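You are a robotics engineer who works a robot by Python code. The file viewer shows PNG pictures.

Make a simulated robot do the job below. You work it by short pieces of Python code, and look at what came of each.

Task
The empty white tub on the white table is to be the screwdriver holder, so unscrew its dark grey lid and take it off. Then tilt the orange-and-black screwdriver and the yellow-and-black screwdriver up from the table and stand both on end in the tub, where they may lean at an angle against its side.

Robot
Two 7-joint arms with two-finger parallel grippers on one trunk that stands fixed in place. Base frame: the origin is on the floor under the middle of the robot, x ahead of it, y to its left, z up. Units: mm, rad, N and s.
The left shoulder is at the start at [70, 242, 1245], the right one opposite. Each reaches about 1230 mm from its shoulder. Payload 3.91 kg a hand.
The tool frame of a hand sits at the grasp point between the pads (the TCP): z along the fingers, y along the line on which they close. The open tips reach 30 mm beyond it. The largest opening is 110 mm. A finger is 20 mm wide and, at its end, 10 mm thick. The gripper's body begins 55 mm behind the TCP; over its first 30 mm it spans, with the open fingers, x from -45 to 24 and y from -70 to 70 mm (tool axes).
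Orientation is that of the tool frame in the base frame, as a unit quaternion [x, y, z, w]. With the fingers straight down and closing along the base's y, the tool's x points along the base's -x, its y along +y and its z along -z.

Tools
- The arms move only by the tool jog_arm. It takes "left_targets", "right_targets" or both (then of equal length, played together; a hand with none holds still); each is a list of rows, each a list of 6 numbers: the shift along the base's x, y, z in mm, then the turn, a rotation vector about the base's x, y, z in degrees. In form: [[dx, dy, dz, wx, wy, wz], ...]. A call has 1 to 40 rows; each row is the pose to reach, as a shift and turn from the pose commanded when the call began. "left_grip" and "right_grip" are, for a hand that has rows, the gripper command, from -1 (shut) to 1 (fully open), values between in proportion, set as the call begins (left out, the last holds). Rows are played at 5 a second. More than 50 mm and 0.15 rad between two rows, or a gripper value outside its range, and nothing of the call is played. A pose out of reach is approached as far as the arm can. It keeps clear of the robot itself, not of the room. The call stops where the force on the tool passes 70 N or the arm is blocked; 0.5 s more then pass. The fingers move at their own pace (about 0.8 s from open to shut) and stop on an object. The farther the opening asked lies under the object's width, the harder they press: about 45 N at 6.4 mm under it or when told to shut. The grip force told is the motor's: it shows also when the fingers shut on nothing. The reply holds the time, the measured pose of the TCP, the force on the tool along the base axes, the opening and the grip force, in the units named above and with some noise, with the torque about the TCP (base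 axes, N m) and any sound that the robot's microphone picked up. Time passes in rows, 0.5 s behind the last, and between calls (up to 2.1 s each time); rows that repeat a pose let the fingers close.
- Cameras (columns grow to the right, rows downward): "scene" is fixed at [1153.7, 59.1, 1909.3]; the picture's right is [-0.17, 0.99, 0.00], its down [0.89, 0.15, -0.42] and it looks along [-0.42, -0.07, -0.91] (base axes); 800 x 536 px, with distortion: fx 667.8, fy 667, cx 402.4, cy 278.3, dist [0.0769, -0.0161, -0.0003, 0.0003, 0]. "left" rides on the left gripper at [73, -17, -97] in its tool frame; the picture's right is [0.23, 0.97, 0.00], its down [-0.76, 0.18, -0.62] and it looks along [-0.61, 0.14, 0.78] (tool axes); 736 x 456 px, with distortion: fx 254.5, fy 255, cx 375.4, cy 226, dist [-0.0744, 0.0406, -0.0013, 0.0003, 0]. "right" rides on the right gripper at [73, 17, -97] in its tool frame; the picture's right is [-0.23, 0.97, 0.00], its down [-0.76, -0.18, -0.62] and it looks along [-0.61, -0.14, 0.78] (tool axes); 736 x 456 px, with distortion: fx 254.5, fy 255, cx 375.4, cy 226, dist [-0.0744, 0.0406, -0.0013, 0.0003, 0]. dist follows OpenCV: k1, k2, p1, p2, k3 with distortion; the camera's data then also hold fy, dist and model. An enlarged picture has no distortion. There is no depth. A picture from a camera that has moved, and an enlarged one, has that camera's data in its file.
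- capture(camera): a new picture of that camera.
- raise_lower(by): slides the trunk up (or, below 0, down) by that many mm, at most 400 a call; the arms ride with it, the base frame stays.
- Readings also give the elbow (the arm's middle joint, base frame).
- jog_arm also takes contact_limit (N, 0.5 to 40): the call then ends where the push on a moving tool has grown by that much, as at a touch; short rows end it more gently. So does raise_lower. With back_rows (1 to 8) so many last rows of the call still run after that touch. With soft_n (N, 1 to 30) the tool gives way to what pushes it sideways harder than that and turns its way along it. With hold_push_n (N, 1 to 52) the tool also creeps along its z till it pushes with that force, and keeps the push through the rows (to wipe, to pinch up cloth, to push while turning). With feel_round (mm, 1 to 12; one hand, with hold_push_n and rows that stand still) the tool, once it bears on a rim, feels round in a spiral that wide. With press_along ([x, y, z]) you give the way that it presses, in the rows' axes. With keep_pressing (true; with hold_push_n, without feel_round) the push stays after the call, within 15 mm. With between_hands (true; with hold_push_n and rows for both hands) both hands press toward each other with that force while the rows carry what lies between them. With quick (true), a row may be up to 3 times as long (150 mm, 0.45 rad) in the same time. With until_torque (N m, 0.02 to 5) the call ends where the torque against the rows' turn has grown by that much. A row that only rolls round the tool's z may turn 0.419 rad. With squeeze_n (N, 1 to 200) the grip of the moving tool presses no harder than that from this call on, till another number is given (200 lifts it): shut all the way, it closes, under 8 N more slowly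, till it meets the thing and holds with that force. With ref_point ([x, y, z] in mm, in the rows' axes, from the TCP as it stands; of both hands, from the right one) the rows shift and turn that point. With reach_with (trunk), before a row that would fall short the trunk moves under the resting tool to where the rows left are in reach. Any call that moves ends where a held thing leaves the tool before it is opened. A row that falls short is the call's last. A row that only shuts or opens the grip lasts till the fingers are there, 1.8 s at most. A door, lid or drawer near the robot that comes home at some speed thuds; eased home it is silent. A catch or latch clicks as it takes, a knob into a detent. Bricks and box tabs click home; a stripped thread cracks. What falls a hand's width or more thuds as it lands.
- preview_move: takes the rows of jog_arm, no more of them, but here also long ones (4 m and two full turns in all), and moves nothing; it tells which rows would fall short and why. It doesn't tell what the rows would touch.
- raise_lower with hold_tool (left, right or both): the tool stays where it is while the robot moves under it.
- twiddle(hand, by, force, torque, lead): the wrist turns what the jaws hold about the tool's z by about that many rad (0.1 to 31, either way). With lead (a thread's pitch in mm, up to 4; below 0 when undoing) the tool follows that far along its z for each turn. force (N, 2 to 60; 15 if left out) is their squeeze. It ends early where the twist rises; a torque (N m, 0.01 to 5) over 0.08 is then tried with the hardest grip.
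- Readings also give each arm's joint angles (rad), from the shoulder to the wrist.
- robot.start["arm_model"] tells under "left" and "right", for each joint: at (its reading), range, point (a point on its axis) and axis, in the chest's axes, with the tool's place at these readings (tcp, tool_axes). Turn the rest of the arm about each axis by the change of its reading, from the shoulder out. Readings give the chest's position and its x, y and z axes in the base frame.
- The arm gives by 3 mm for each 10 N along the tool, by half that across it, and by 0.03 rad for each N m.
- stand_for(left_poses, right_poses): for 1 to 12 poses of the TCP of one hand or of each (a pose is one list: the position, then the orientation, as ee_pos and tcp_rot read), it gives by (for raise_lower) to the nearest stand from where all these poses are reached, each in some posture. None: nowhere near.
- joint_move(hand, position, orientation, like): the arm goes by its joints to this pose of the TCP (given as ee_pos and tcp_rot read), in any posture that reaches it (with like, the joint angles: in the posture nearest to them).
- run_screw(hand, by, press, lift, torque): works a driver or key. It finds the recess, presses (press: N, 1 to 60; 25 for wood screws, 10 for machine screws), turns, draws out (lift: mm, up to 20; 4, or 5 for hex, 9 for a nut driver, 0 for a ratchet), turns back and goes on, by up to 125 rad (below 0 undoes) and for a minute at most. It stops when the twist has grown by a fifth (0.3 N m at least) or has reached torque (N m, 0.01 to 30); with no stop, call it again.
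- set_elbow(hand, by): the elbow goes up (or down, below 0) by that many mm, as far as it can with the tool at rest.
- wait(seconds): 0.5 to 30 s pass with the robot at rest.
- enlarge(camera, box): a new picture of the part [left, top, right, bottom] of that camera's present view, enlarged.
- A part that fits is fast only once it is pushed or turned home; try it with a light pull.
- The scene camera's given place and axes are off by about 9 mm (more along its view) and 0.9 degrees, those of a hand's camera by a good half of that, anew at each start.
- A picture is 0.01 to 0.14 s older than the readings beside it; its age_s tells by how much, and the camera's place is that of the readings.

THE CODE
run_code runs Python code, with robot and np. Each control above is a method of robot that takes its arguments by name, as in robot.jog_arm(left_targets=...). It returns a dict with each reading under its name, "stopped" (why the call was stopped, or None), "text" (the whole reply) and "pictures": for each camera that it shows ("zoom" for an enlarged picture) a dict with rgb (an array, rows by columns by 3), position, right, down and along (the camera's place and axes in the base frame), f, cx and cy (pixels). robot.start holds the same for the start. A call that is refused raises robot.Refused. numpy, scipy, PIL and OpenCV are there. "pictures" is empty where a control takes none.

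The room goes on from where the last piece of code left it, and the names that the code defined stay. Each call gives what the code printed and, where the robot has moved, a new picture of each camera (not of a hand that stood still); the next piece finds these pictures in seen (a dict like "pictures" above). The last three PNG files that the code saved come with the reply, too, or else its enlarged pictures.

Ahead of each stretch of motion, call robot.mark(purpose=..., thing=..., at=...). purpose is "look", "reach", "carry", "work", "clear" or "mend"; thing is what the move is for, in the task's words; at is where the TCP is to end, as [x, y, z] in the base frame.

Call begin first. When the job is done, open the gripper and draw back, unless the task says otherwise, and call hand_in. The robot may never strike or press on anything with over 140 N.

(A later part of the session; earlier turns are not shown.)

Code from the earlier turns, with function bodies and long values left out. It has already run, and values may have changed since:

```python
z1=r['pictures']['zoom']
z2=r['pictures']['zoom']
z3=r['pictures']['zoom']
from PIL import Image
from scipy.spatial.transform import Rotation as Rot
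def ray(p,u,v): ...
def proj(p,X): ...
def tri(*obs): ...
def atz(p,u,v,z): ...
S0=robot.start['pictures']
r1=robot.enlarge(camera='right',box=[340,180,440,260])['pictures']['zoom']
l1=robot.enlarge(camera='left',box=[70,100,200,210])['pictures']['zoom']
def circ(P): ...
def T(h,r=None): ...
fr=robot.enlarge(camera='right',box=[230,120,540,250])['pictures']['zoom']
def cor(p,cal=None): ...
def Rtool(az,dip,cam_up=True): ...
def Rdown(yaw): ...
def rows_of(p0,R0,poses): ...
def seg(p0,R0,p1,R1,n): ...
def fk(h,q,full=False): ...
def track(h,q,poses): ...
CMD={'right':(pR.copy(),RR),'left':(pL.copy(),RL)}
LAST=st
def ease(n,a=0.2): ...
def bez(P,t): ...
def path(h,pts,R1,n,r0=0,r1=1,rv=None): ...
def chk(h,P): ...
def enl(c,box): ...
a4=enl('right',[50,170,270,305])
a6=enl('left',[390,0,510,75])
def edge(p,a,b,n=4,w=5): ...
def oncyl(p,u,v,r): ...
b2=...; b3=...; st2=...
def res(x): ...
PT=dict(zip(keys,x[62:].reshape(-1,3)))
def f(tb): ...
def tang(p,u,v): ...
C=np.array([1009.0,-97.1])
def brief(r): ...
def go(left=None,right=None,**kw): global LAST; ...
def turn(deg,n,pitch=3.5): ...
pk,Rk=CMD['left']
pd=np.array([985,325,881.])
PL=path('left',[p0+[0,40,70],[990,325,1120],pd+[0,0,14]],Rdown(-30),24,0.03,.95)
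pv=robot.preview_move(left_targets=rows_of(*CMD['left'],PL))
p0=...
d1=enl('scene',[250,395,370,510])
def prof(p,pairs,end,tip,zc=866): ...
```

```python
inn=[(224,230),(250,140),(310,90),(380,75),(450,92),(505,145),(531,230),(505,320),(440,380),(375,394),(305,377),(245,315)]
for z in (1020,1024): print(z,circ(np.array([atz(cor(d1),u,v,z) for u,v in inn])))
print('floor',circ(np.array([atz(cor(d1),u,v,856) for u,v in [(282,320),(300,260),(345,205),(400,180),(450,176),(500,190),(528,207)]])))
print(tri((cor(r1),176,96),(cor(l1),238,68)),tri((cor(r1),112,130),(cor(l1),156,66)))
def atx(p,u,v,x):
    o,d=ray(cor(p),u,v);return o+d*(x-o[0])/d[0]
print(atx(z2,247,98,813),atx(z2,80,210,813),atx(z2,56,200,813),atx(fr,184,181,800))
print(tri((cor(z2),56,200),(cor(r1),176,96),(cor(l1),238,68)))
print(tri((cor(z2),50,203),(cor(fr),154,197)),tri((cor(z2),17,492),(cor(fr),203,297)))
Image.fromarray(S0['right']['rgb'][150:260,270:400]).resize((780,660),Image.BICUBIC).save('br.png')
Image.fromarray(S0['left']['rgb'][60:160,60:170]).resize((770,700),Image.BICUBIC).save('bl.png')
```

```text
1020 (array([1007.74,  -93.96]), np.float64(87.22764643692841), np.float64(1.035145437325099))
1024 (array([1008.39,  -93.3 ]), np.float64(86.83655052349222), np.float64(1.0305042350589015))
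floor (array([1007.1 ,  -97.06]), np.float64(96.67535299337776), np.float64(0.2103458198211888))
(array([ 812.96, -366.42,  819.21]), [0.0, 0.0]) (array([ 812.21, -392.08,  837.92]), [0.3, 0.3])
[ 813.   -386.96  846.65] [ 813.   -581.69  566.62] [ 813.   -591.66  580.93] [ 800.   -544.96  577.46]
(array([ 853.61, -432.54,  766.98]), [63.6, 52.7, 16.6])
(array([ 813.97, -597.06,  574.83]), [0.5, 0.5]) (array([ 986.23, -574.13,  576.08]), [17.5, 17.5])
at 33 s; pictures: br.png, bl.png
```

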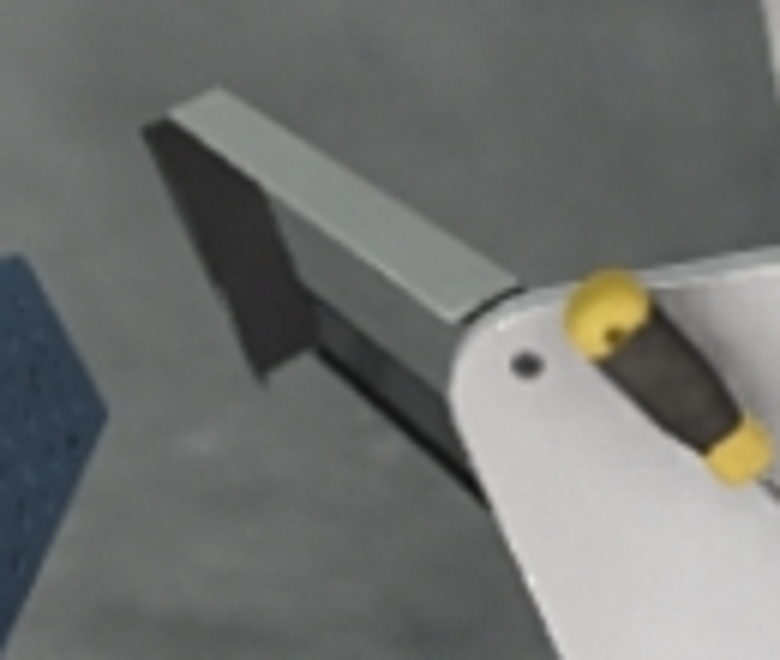

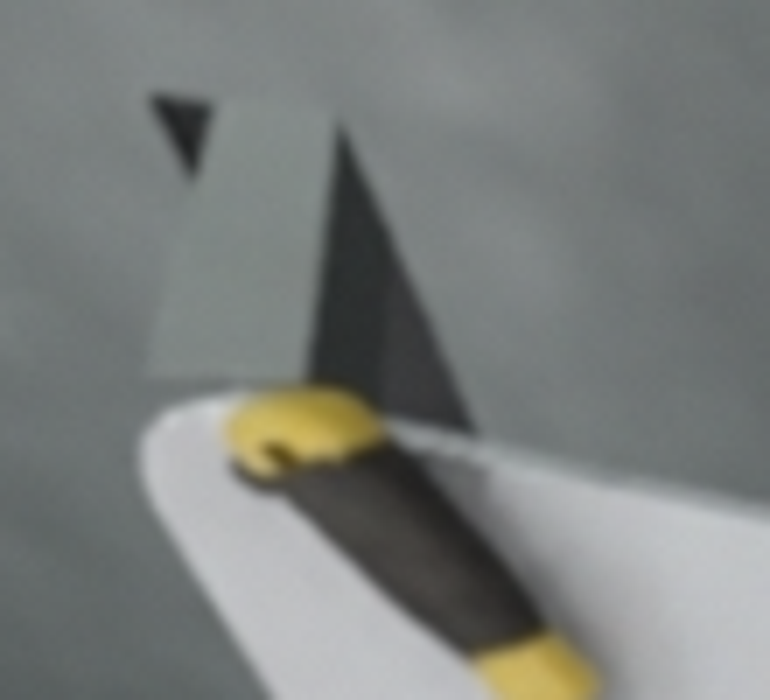

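```python
def unit(v): v=np.array(v,float);return v/np.linalg.norm(v)
otip=PT['otip'].copy();oax=unit(otip-np.array([838.5,199.3,867.]));OL=206.
print(oax,np.degrees(np.arcsin(-oax[2])))
Rg=Rtool(-29.75,22,False)
ft=otip-oax*(OL-29)+[0,0,-1.5];pg=ft-Rg.apply([0,0,30]);print(ft,pg)
ppre=pg-Rg.apply([0,0,45])+[0,0,25]
robot.mark(purpose='clear',thing='dark grey lid',at=list(map(float,CMD['left'][0])))
p0,R0=CMD['left']
PL=path('left',[p0+[0,0,130],[800,270,1030],ppre],Rg,22,0.12,.95)
print(chk('left',PL))
o=track('left',LAST['left_joint angles'],PL+[(pg,Rg)])
for e,(p,R) in list(zip(o,PL+[(pg,Rg)]))[::2]:print(e[0],e[2],p,p+R.apply([95,-17,-110]))
pv=robot.preview_move(left_targets=rows_of(*CMD['left'],PL+[(pg,Rg)]));print(pv['text'])
if pv['text']=='every row is in reach':
    r=go(left=[(p0+[0,0,.5],R0)],left_grip=1)
    robot.mark(purpose='reach',thing='orange-and-black screwdriver',at=list(map(float,pg)))
    if r['left_finger_gap']>107:
        r=go(left=PL)
        e1=enl('left',[250,100,520,290]);e2=enl('scene',[440,300,640,500])
```

```text
[ 0.87 -0.49 -0.06] 3.505345502948472
[852.24 191.46 864.53] [828.09 205.26 875.77]
(np.float64(17.211411505988885), 0.07575584746838815)
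[ 1.37  0.6  -1.54  1.07  1.47 -1.42 -0.05] [ 528.39  517.5  1154.82] [984.39 325.47 885.49] [893.41 358.37 995.28]
[ 1.4   0.62 -1.54  1.1   1.48 -1.44 -0.04] [ 526.46  523.9  1165.45] [981.29 324.51 908.56] [ 890.31  357.41 1018.35]
[ 1.41  0.68 -1.51  1.22  1.47 -1.4   0.02] [ 508.53  553.45 1175.42] [968.43 320.42 939.86] [ 869.41  357.89 1040.88]
[ 1.4   0.77 -1.48  1.38  1.43 -1.28  0.09] [ 478.64  592.11 1177.42] [947.29 313.32 964.42] [ 836.06  357.72 1048.51]
[ 1.37  0.85 -1.45  1.54  1.38 -1.16  0.17] [ 446.8   625.67 1174.85] [920.7  303.77 981.11] [ 799.61  353.75 1046.33]
[ 1.34  0.93 -1.42  1.69  1.29 -1.02  0.27] [ 414.83  653.5  1168.59] [891.23 292.25 989.75] [ 762.87  346.32 1034.62]
[ 1.28  0.99 -1.4   1.81  1.16 -0.88  0.38] [ 384.62  675.08 1158.31] [861.5  279.24 990.2 ] [ 728.61  335.83 1013.68]
[ 1.2   1.04 -1.37  1.91  0.98 -0.74  0.52] [ 357.77  689.76 1141.41] [834.08 265.22 982.29] [699.51 322.7  983.85]
[ 1.07  1.06 -1.31  1.98  0.72 -0.62  0.69] [ 334.39  696.34 1112.01] [811.56 250.67 965.87] [678.22 307.39 945.47]
[ 0.88  1.04 -1.18  2.    0.42 -0.52  0.86] [ 312.17  692.32 1064.58] [796.84 236.47 941.57] [667.42 290.88 900.26]
[ 0.8   1.02 -1.13  2.    0.31 -0.49  0.91] [ 305.15  685.13 1039.27] [792.31 227.82 922.27] [664.43 281.33 875.39]
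[ 0.78  0.92 -1.14  1.87  0.26 -0.46  0.9 ] [ 331.4   651.97 1005.04] [828.09 205.26 875.77] [700.21 258.77 828.89]
every row is in reach
left err [ 0.3 -0.2 -0.5] [ 0.03  0.11 -0.  ]
stopped: None
left [984.8, 325.3, 880.1] F [-0.7, -0.6, 0.7] T [0.03, -0.03, 0.01] gap 110.0 0.1 q [1.379, 0.623, -1.545, 1.119, 1.461, -1.415, -0.021]
right [996.2, -101.6, 925.1] F [-0.4, -0.5, -1.0] T [0.0, 0.01, -0.01] gap 100.6 44.7 q [0.454, -0.099, -0.031, 1.541, 0.501, -0.592, 2.615]
['clock: 33.5', "left joints allow a turn about the tool's z of: [2.967, -2.967]"]
left err [ 0.43 -0.87  1.07] [-0.14  0.23 -0.02]
stopped: None
left [792.3, 225.1, 918.7] F [-0.2, -0.5, -0.8] T [0.01, -0.02, -0.01] gap 110.0 0.1 q [0.82, 1.028, -1.155, 2.021, 0.276, -0.508, 0.948]
right [996.3, -101.6, 925.2] F [-0.3, -0.3, -1.0] T [-0.04, 0.03, 0.01] gap 100.6 44.9 q [0.457, -0.098, -0.03, 1.536, 0.503, -0.592, 2.613]
['clock: 38.4', "left joints allow a turn about the tool's z of: [5.411, -3.665]"]
at 39 s; pictures: scene, left, 062_zoom.png, 063_zoom.png
```

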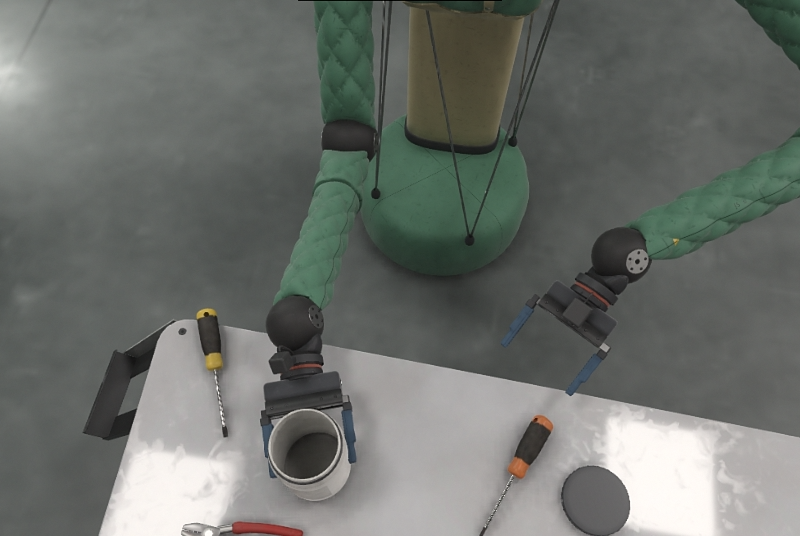

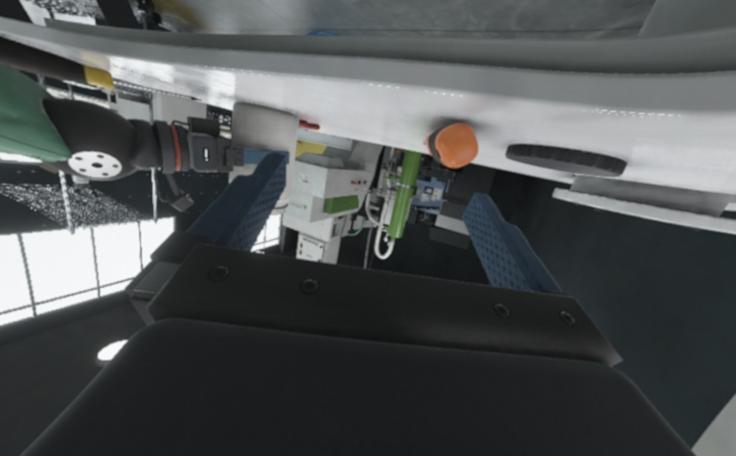

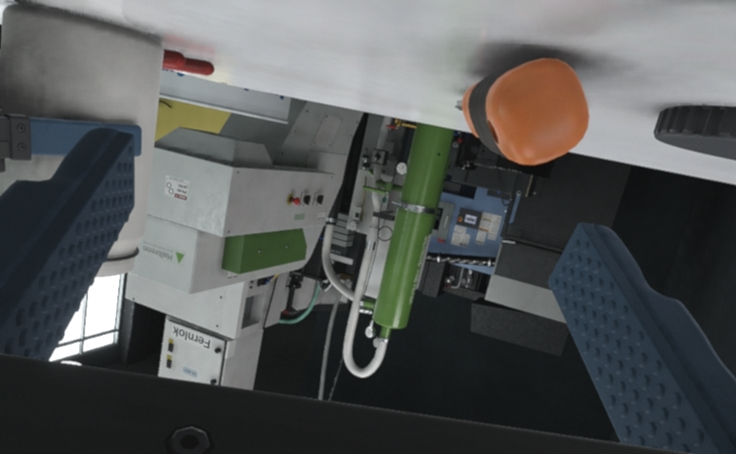

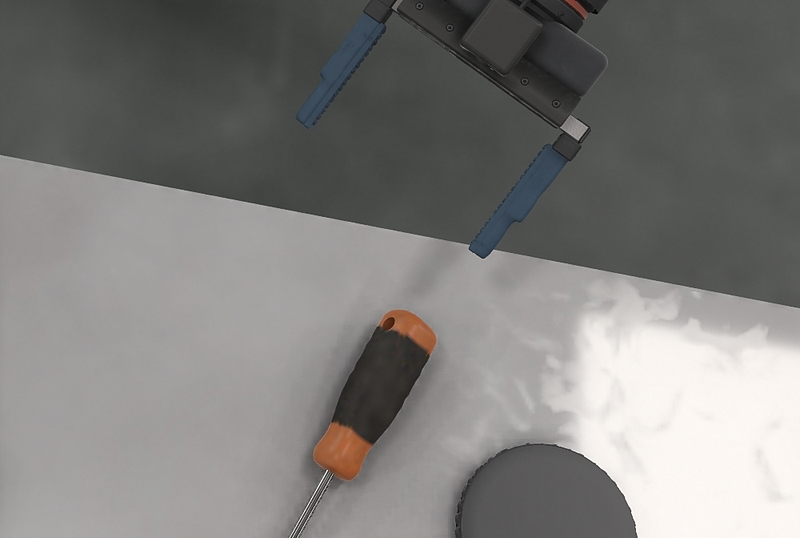

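```python
e3=enl('scene',[440,400,600,536])
e4=enl('right',[0,190,280,400])
e5=enl('scene',[140,290,300,450])
t,R=T('left',st2)
for z in (1190,1200,1210): print(R.inv().apply(atz(cor(b3),155,420,z)-t), np.linalg.norm(atz(cor(b3),96,470,z)-atz(cor(b3),180,482,z)))
```

```text
[  80.56  -16.87 -105.43] 22.752055510834087
[  80.43  -19.35 -115.43] 22.436989259544767
[  80.31  -21.83 -125.43] 22.121923008255497
at 39 s; pictures: 065_zoom.png, 066_zoom.png, 067_zoom.png
```

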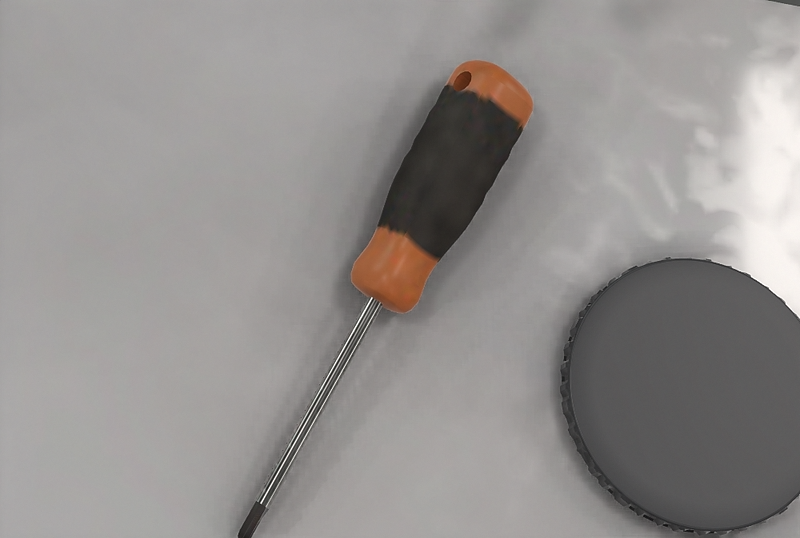

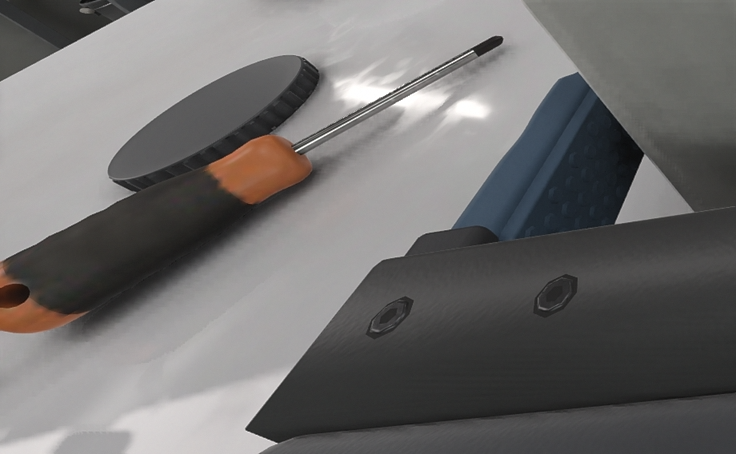

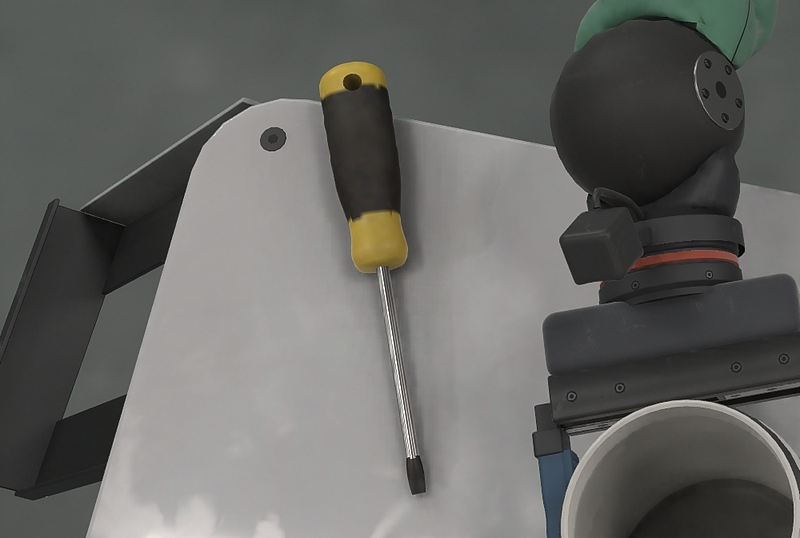

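```python
tb_=tri((cor(e3),261.5,505),(cor(e4),476,51.5));rt=tri((cor(e3),376,301),(cor(e4),298,149));print(tb_,rt)
dd=unit(tb_[0]-rt[0]);otip=tb_[0]+dd*15.6;print(dd,otip)
prof(e3,[((448,83),(528,122)),((425,125),(505,164)),((399,172),(478,210)),((379,226),(439,259)),((352,270),(418,302))],(499,67),otip)
print('butt',tri((cor(e3),493,85),(cor(e1),536,111)))
print('lid',circ(np.array([atz(cor(e3),u,v,861) for u,v in[(570,375),(600,298),(685,260),(760,283),(600,470),(700,529)]])))
print('edge',atz(cor(e2),400,230,850),atz(cor(e2),600,270,850))
t,R=T('left',LAST)
print([proj(cor(e2),t+R.apply([-9.6,56*s_,30.5])) for s_ in(-1,1)])
```

```text
(array([1053.64,  168.14,  856.81]), [0.5, 0.5]) (array([974.12, 201.92, 862.66]), [0.6, 0.6])
[ 0.92 -0.39 -0.07] [1067.97  162.06  855.75]
[891.23 237.23 866.  ] w 33.8 from tip 192.3 az -23.0
[909.14 229.76 866.  ] w 33.5 from tip 173.0 az -23.1
[928.77 221.22 866.  ] w 32.8 from tip 151.6 az -23.0
[950.19 211.86 866.  ] w 25.4 from tip 128.3 az -22.9
[967.95 204.4  866.  ] w 27.1 from tip 109.1 az -22.9
end [876.5  240.38 866.  ] 207.12200902721986
butt (array([884.64, 238.09, 868.45]), [0.1, 0.1])
lid (array([985.7 , 326.29]), np.float64(97.66394088739784), np.float64(0.20038565573930062))
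edge [822.73 231.04 850.  ] [826.63 351.25 850.  ]
[array([[305.48, 127.81]]), array([[466.39, 248.92]])]
at 39 s; pictures: none, as the robot has not moved
```

```python
oax=unit(otip-np.array([891.2,237.1,867.5]))
Rg=Rtool(-23.0,22,False)
ft=otip-oax*(OL-29)+[0,0,-1.5];pg=ft-Rg.apply([0,0,30])-[0.3,-.5,.7];print(ft,pg)
robot.mark(purpose='reach',thing='orange-and-black screwdriver',at=list(map(float,pg)))
PL=path('left',[pg-Rg.apply([0,0,35])+[0,0,22],pg],Rg,9)
r=go(left=PL,left_grip=0.15)
f1=enl('scene',[470,370,610,480])
t,R=T('left',LAST);print(R.inv().apply(ft-t))
```

```text
[905.34 231.1  865.06] [879.44 242.46 875.6 ]
left err [ 2.16 -0.36  0.1 ] [-0.04  0.14 -0.01]
stopped: None
left [881.6, 242.1, 875.7] F [-0.2, 0.4, 0.1] T [-0.02, 0.01, 0.02] gap 63.0 0.0 q [0.827, 0.906, -1.141, 1.803, 0.209, -0.506, 0.986]
right [996.3, -101.5, 925.2] F [-0.4, -0.9, -1.3] T [0.0, -0.04, 0.02] gap 100.6 44.8 q [0.457, -0.098, -0.03, 1.536, 0.503, -0.592, 2.613]
['clock: 40.8', "left joints allow a turn about the tool's z of: [5.411, -3.665]"]
[ 0.01 -0.83 28.24]
at 41 s; pictures: scene, left, 069_zoom.png
```

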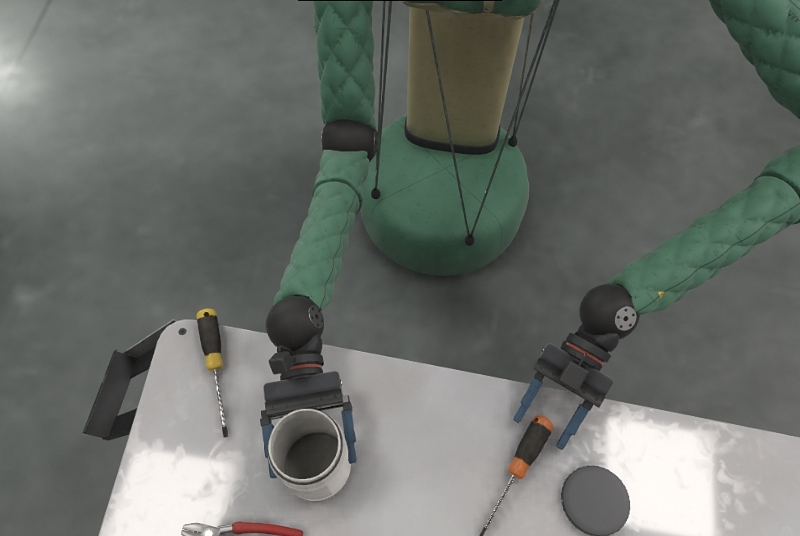

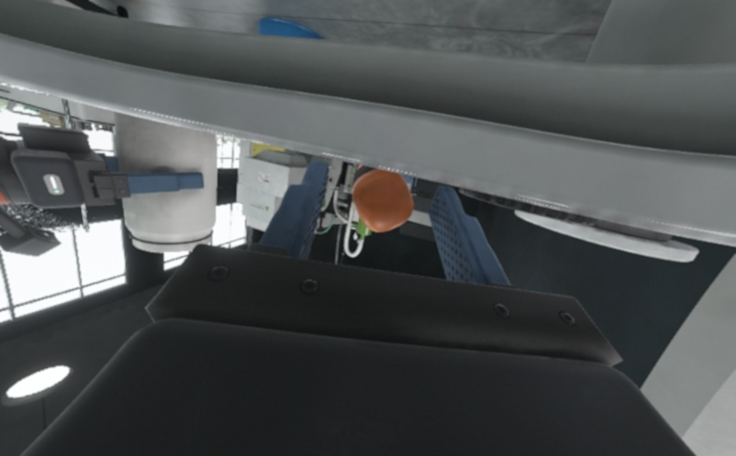

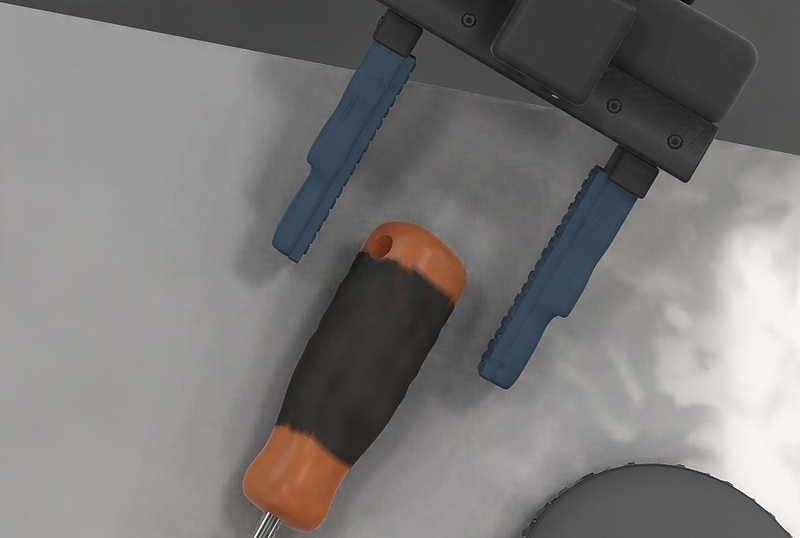

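```python
r=go(left=[CMD['left']],left_grip=-1)
stg=LAST
f2=enl('scene',[440,400,600,536]);f3=enl('right',[0,190,280,400]);f4=enl('scene',[250,395,370,510])
print(circ(np.array([atz(cor(z1),u,v,1025.7) for u,v in [(184,262),(340,100),(476,230),(320,394),(230,140),(450,155),(225,355),(430,345)]])))
from PIL import ImageDraw
im=Image.fromarray(f4['rgb']);d=ImageDraw.Draw(im);a=np.linspace(0,2*np.pi,40)
for rr,z in((43.5,1023),(46,1023),(48,855)):
    for u,v in proj(cor(f4),np.c_[C[0]+rr*np.cos(a),C[1]+rr*np.sin(a),z+0*a]): d.ellipse([u-1,v-1,u+1,v+1],fill='red')
Image.fromarray(f2['rgb']).save('f2.png');Image.fromarray(f3['rgb']).save('f3.png');im.save('ov.png')
```

```text
left err [ 1.96 -0.16 -0.2 ] [-0.07  0.31  0.09]
stopped: None
left [881.4, 242.3, 875.4] F [0.05, 0.1, -0.22] T [0.01, 0.02, 0.01] gap 32.2 45.0 q [0.829, 0.906, -1.143, 1.803, 0.216, -0.506, 0.986]
right [996.3, -101.4, 925.2] F [-0.12, -0.06, -0.99] T [-0.03, 0.03, 0.02] gap 100.6 44.5 q [0.457, -0.098, -0.03, 1.536, 0.503, -0.59, 2.613]
['clock: 41.9', "left joints allow a turn about the tool's z of: [5.411, -3.665]"]
(array([1007.72,  -97.72]), np.float64(98.50953457436242), np.float64(0.432866628133263))
at 42 s; pictures: scene, left, f2.png, f3.png, ov.png
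```

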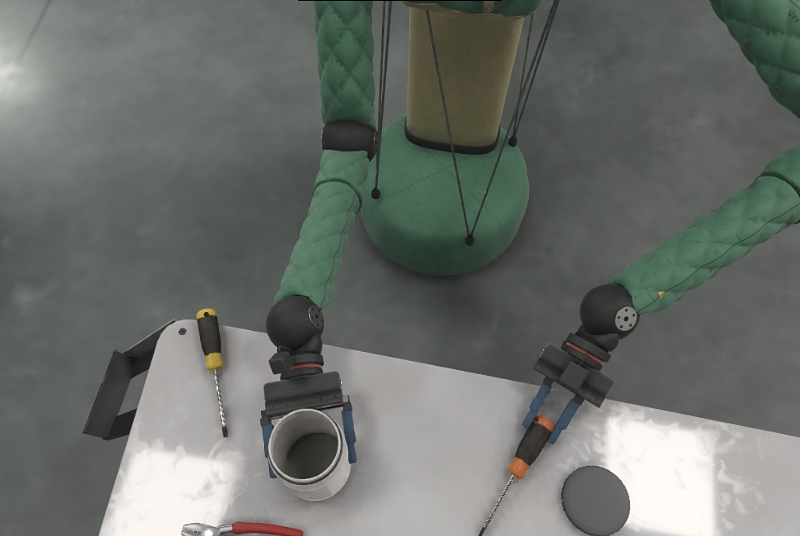

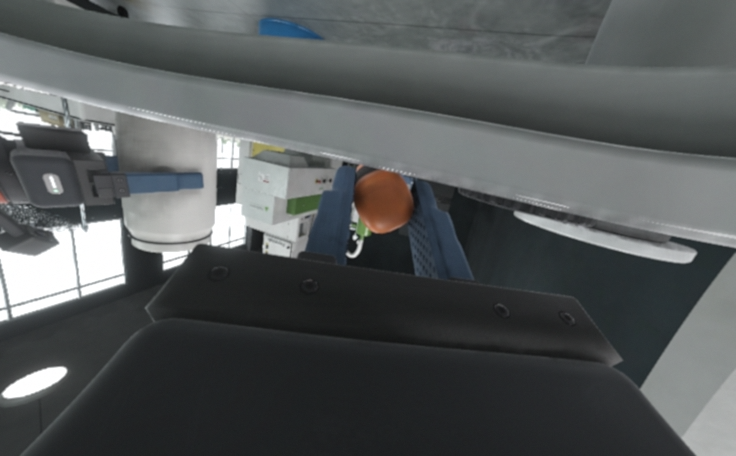

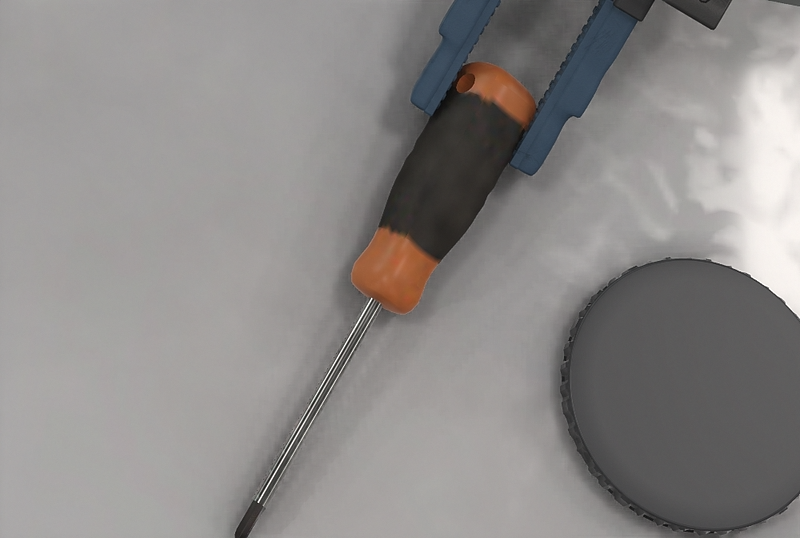

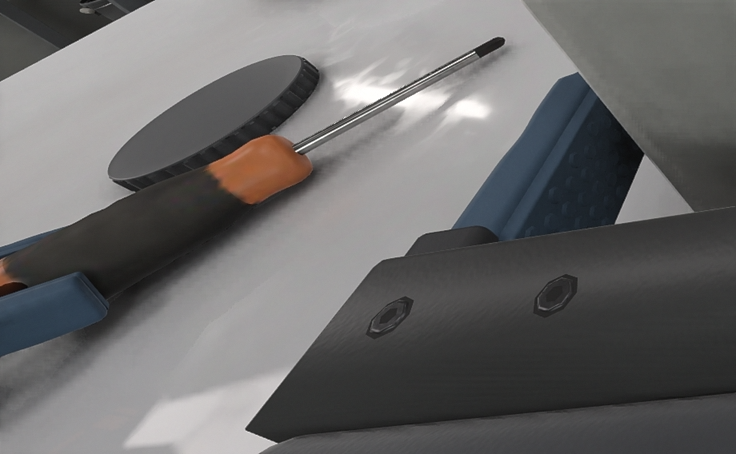

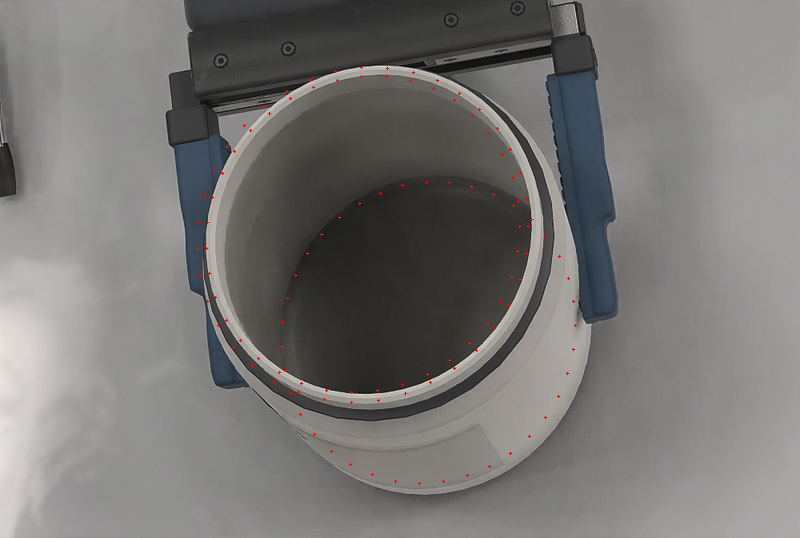

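```python
tb_=tri((cor(f2),258.5,505),(cor(f3),478,53));rt=tri((cor(f2),376,301),(cor(f3),298,149))
dd=unit(tb_[0]-rt[0]);otip=tb_[0]+dd*15.6
t,R=T('left',stg);tipT=R.inv().apply(otip-t);axT=R.inv().apply(dd);print(tipT,axT)
def align(R,axT,d):
    a=R.apply(axT);c=np.cross(a,d);return Rot.from_rotvec(unit(c)*np.arctan2(np.linalg.norm(c),a@d))*R
M=np.array([1009,-95.5])
def pol(r,a): return r*np.array([np.cos(np.radians(a)),np.sin(np.radians(a))])
tipF=np.r_[C+[8,-8],854.];mouth=np.r_[M+pol(22,110),1023.];dF=unit(tipF-mouth)
RF=align(Rtool(-70,99,False),axT,dF);print(dF,RF.apply([0,0,1]),tipF-RF.apply(tipT))
tipE=mouth-dF*32+np.r_[pol(-12,110),0]
def tpath(h,tipT,pts,R1,n,r0=0,r1=1):
    p0,R0=CMD[h];t0=p0+R0.apply(tipT);rv=(R1*R0.inv()).as_rotvec();out=[]
    for t in ease(n):
        R=Rot.from_rotvec(rv*np.clip((t-r0)/(r1-r0),0,1))*R0
        out.append((bez([t0]+list(pts),t)-R.apply(tipT),R))
    return out
PL=tpath('left',tipT,[[1050,165,950],[1010,130,1120],tipE],RF,27,0.02,.8)
print(chk('left',PL))
full=PL+seg(*PL[-1],tipF-RF.apply(tipT),RF,5)
o=track('left',LAST['left_joint angles'],full)
for e,(p,R) in list(zip(o,full))[::2]:print(e[0],round(e[1],3),p,p+R.apply(tipT),p+R.apply([95,-17,-100]))
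pv=robot.preview_move(left_targets=rows_of(*CMD['left'],full));print(pv['text'])
if pv['text']=='every row is in reach':
    robot.mark(purpose='carry',thing='orange-and-black screwdriver',at=list(map(float,tipF-RF.apply(tipT))))
    r=go(left=PL)
    g1=enl('left',[300,90,480,250])
```

```text
[-57.83  -2.25 196.08] [-0.3  -0.01  0.95]
[ 0.09 -0.18 -0.98] [-0.01  0.12 -0.99] [1000.07  -73.59 1055.29]
(np.float64(29.502425906626303), 0.08253483203126255)
[ 0.83  0.9  -1.15  1.78  0.22 -0.49  0.98] 0.0 [878.93 242.58 878.59] [1065.35  161.    858.76] [754.18 277.06 827.97]
[ 0.94  0.93 -1.24  1.8   0.37 -0.51  0.88] 0.0 [880.18 247.26 903.2 ] [1063.    161.19  872.1 ] [754.65 287.67 859.36]
[ 1.14  0.97 -1.37  1.81  0.71 -0.58  0.63] 0.001 [885.4 253.8 952.1] [1058.41  160.14  896.49] [759.75 306.05 923.88]
[ 1.3   0.96 -1.43  1.79  1.02 -0.71  0.36] 0.0 [ 893.58  255.01 1007.91] [1052.56  156.53  925.3 ] [770.37 318.59 998.41]
[ 1.42  0.92 -1.44  1.74  1.24 -0.9   0.16] 0.0 [ 904.08  249.09 1062.84] [1046.19  149.82  954.45] [ 785.96  321.64 1072.77]
[ 1.51  0.85 -1.44  1.66  1.38 -1.09  0.01] 0.0 [ 916.65  235.5  1114.96] [1039.51  139.49  982.73] [ 806.13  314.4  1144.54]
[ 1.6   0.75 -1.45  1.55  1.48 -1.28 -0.1 ] 0.0 [ 930.99  213.79 1162.43] [1032.75  125.01 1008.93] [ 830.39  296.27 1211.32]
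[ 1.67  0.64 -1.46  1.42  1.54 -1.45 -0.21] 0.0 [ 946.75  183.62 1203.46] [1026.12  105.84 1031.85] [ 858.1   266.81 1270.81]
[ 1.73  0.5  -1.49  1.26  1.59 -1.61 -0.31] 0.0 [ 963.53  144.78 1236.34] [1019.85   81.47 1050.28] [ 888.56  225.78 1320.79]
[ 1.77  0.34 -1.52  1.06  1.61 -1.74 -0.43] 0.0 [ 980.94   97.12 1259.48] [1014.16   51.35 1063.01] [ 920.98  173.09 1359.22]
[ 1.79  0.2  -1.55  0.88  1.61 -1.83 -0.53] 0.0 [ 992.34   46.48 1270.12] [1009.27   14.97 1068.83] [ 943.78  117.15 1379.49]
[ 1.79  0.14 -1.55  0.85  1.61 -1.83 -0.51] 0.0 [ 988.49    3.69 1267.89] [1005.42  -27.82 1066.59] [ 939.94   74.36 1377.26]
[ 1.78  0.08 -1.55  0.81  1.61 -1.83 -0.49] 0.0 [ 986.49  -31.11 1260.79] [1003.41  -62.62 1059.49] [ 937.93   39.56 1370.15]
[ 1.78  0.06 -1.55  0.79  1.61 -1.82 -0.49] 0.0 [ 985.77  -48.97 1255.67] [1002.7   -80.48 1054.37] [ 937.21   21.7  1365.03]
[ 1.7   0.06 -1.58  0.81  1.58 -1.75 -0.46] 0.0 [ 991.49  -58.82 1175.52] [1008.42  -90.33  974.22] [ 942.93   11.85 1284.89]
[ 1.63  0.04 -1.61  0.8   1.55 -1.67 -0.46] 0.0 [ 997.21  -68.67 1095.37] [1014.14 -100.18  894.07] [ 948.66    2.01 1204.74]
every row is in reach
left err [ 1.33 -2.73 -0.87] [-0.    0.13 -0.01]
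stopped: None
left [987.1, -51.7, 1254.8] F [-0.3, 0.6, -1.4] T [0.01, 0.01, 0.0] gap 32.2 45.4 q [1.812, 0.079, -1.595, 0.848, 1.669, -1.805, -0.449]
right [997.0, -101.0, 923.6] F [-1.0, 0.2, -0.7] T [0.04, 0.03, -0.03] gap 100.6 45.5 q [0.454, -0.101, -0.03, 1.541, 0.499, -0.592, 2.613]
['clock: 47.7', "left joints allow a turn about the tool's z of: [2.443, -3.491]"]
at 48 s; pictures: scene, left, 078_zoom.png
```

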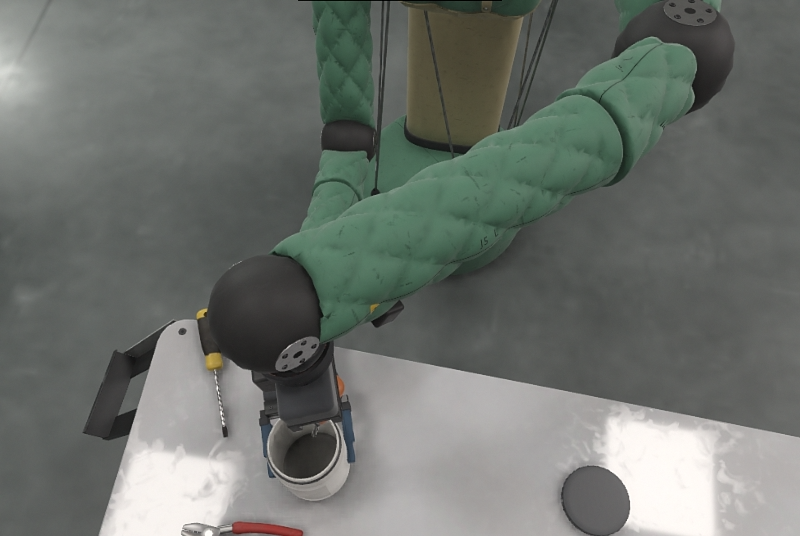

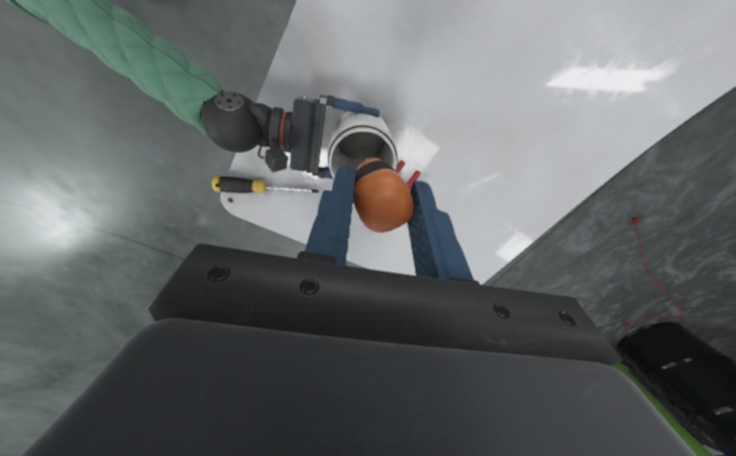

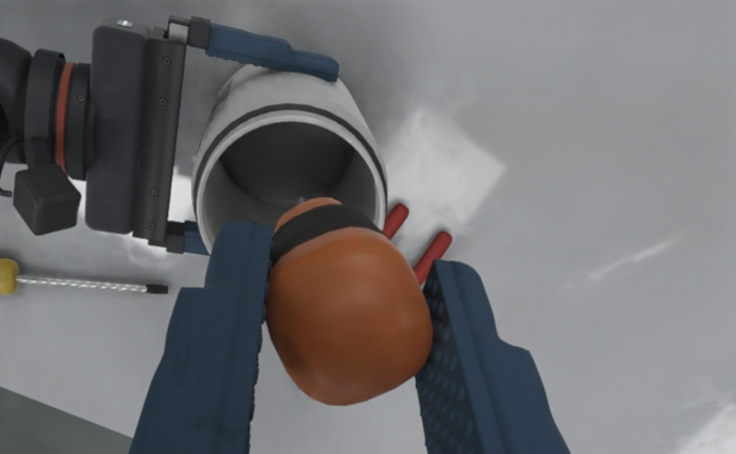

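```python
g2=enl('scene',[250,380,370,500])
t,R=T('left',LAST);X=t+R.apply(tipT);print(X,proj(cor(g1),X),proj(cor(g2),X),proj(cor(g2),X-R.apply(axT)*102))
```

```text
[1003.57  -83.22 1053.47] [[300.49 208.84]] [[403.79 257.02]] [[435.38 154.32]]
at 48 s; pictures: 080_zoom.png
```

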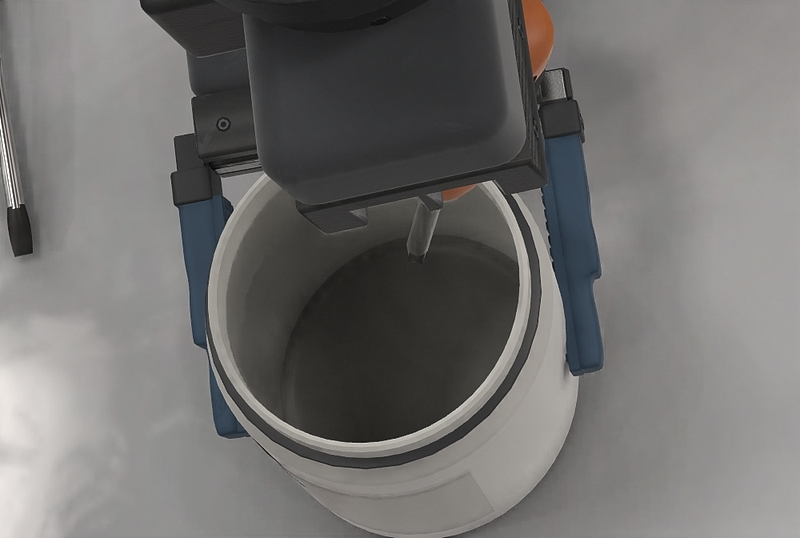

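```python
A=atz(cor(g2),416,260,X[2]);B=atz(cor(g1),300,197,X[2]);print(A,B)
gp=tipT-axT*188
tipT2=R.inv().apply((A+B)/2-t);axT2=unit(tipT2-gp);tipT2=gp+axT2*188;print(tipT2)
RF=align(RF,axT2,dF)
off=np.array([-1,1.5,0])
PL=tpath('left',tipT2,[tipF-dF*110+np.r_[pol(-8,110),0],tipF-dF*12+off],RF,13)
r=go(left=PL)
if not r['stopped'] and np.linalg.norm(np.array(r['left_force'])-[0,0,-1.2])<2.5:
    p0,R0=CMD['left']
    r=go(left=[(p0+dF*d,R0) for d in (3,5.5,7.5,9,10,11,12,13,14,15,16,17)],contact_limit=2.5)
t,R=T('left',LAST);print('tip',t+R.apply(tipT2),'fingertip corners',[t+R.apply([sx*10,sy*26,30.5]) for sx in(-1,1) for sy in(-1,1)])
g3=enl('left',[250,60,510,270])
```

```text
[1003.79  -79.64 1053.47] [1000.56  -78.74 1053.47]
[-53.82  -2.16 197.32]
left err [ 0.03 -1.78  0.01] [-0.04  0.15  0.07]
stopped: None
left [997.9, -71.4, 1067.1] F [-0.3, 0.5, -1.5] T [0.01, 0.04, -0.03] gap 32.2 44.7 q [1.627, 0.072, -1.639, 0.878, 1.581, -1.62, -0.408]
right [997.1, -100.8, 923.6] F [0.0, 0.2, -0.2] T [0.02, -0.01, -0.01] gap 100.6 44.9 q [0.454, -0.103, -0.03, 1.543, 0.499, -0.593, 2.613]
['clock: 50.6', "left joints allow a turn about the tool's z of: [2.443, -3.491]"]
left err [-0.1  -0.29  6.18] [-0.04  0.15  0.07]
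stopped: stopped in row 8 (left hand): the force on the tool changed by as much as was asked; the commanded pose now lies on the row's line, as far along as the tool got
left [999.3, -72.9, 1056.6] F [0.1, -0.1, 0.2] T [-0.01, 0.04, -0.01] gap 32.2 44.9 q [1.614, 0.068, -1.639, 0.873, 1.573, -1.611, -0.41]
right [997.1, -100.8, 923.5] F [-0.6, -0.8, -0.5] T [0.06, -0.03, -0.01] gap 100.6 44.8 q [0.454, -0.103, -0.03, 1.543, 0.499, -0.592, 2.613]
['clock: 52.8', "left joints allow a turn about the tool's z of: [2.443, -3.316]", "stopped in row 8 (left hand): the force on the tool changed by as much as was asked; the commanded pose now lies on the row's line, as far along as the tool got"]
tip [1015.85 -104.9   855.26] fingertip corners [array([ 978.42,  -88.38, 1024.5 ]), array([1027.11,  -70.21, 1026.17]), array([ 971.4 ,  -69.74, 1026.31]), array([1020.09,  -51.57, 1027.98])]
at 53 s; pictures: scene, left, 083_zoom.png
```

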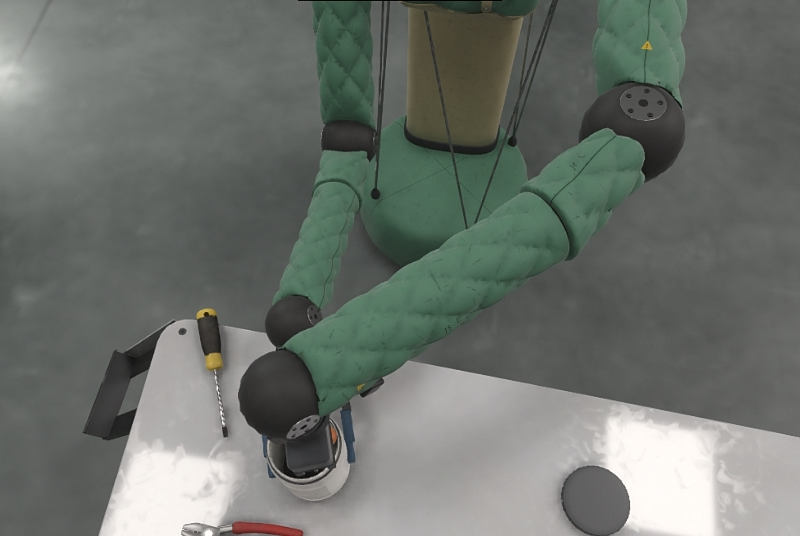

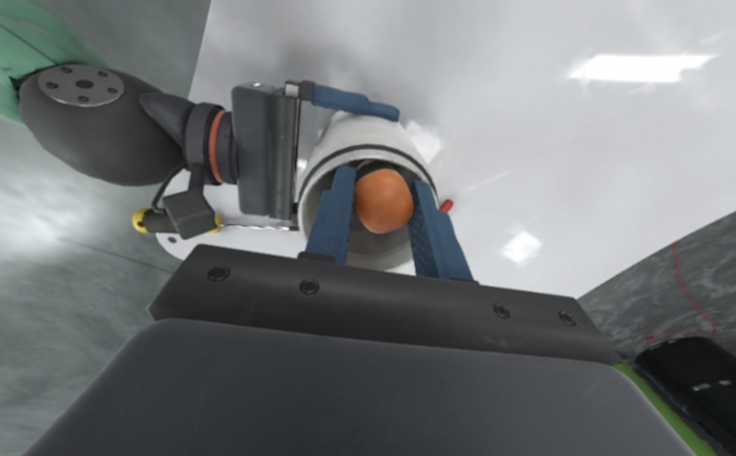

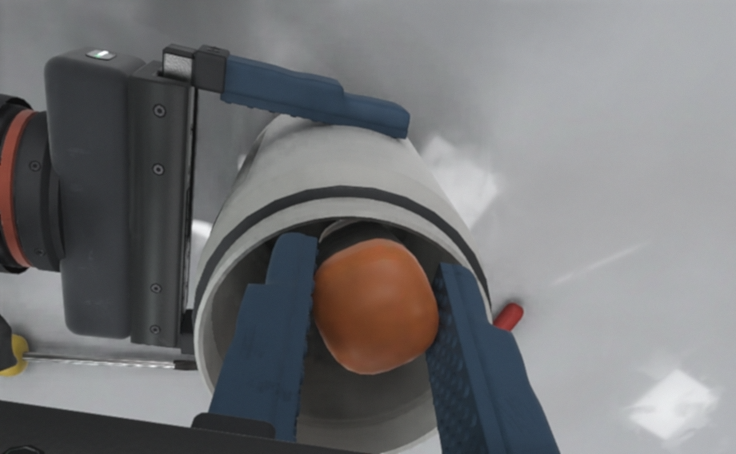

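```python
park=np.array([925,170,1200.])
robot.mark(purpose='clear',thing='orange-and-black screwdriver',at=list(park))
p0,R0=CMD['left']
r=go(left=[(p0,R0)],left_grip=43/55-1)
if not r['stopped'] and r['left_finger_gap']>40:
    PL=path('left',[p0+[0,0,70],p0+[0,0,140],park],Rtool(-70,76,False),18,0.3,1)
    print(chk('left',PL))
    r=go(left=PL)
    h1=enl('scene',[250,385,370,505]);h2=enl('left',[310,130,450,250])
```

```text
left err [ 0.3  1.3 -0.9] [0. 0. 0.]
stopped: None
left [999.6, -71.6, 1055.7] F [0.11, 0.21, 0.01] T [-0.03, 0.03, 0.0] gap 43.5 0.1 q [1.613, 0.07, -1.637, 0.874, 1.571, -1.611, -0.41]
right [997.1, -100.8, 923.5] F [-0.05, 0.02, -0.87] T [0.05, 0.01, -0.02] gap 100.6 44.9 q [0.454, -0.103, -0.03, 1.543, 0.499, -0.592, 2.613]
['clock: 54.0', "left joints allow a turn about the tool's z of: [2.443, -3.316]"]
(np.float64(36.6021436240985), 0.03122650655179311)
left err [ 1.  -0.4 -1.3] [ 0.26 -0.2   0.06]
stopped: None
left [926.0, 169.6, 1198.7] F [-0.2, -0.5, 0.0] T [0.03, 0.03, 0.0] gap 43.5 0.1 q [1.663, 0.634, -1.429, 1.417, 1.703, -1.546, -0.421]
right [997.2, -100.8, 923.3] F [0.0, -0.4, -0.9] T [0.06, 0.02, 0.02] gap 100.6 44.9 q [0.456, -0.101, -0.028, 1.541, 0.503, -0.593, 2.611]
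['clock: 58.6', "left joints allow a turn about the tool's z of: [2.443, -3.491]"]
at 59 s; pictures: scene, left, 087_zoom.png, 088_zoom.png
```

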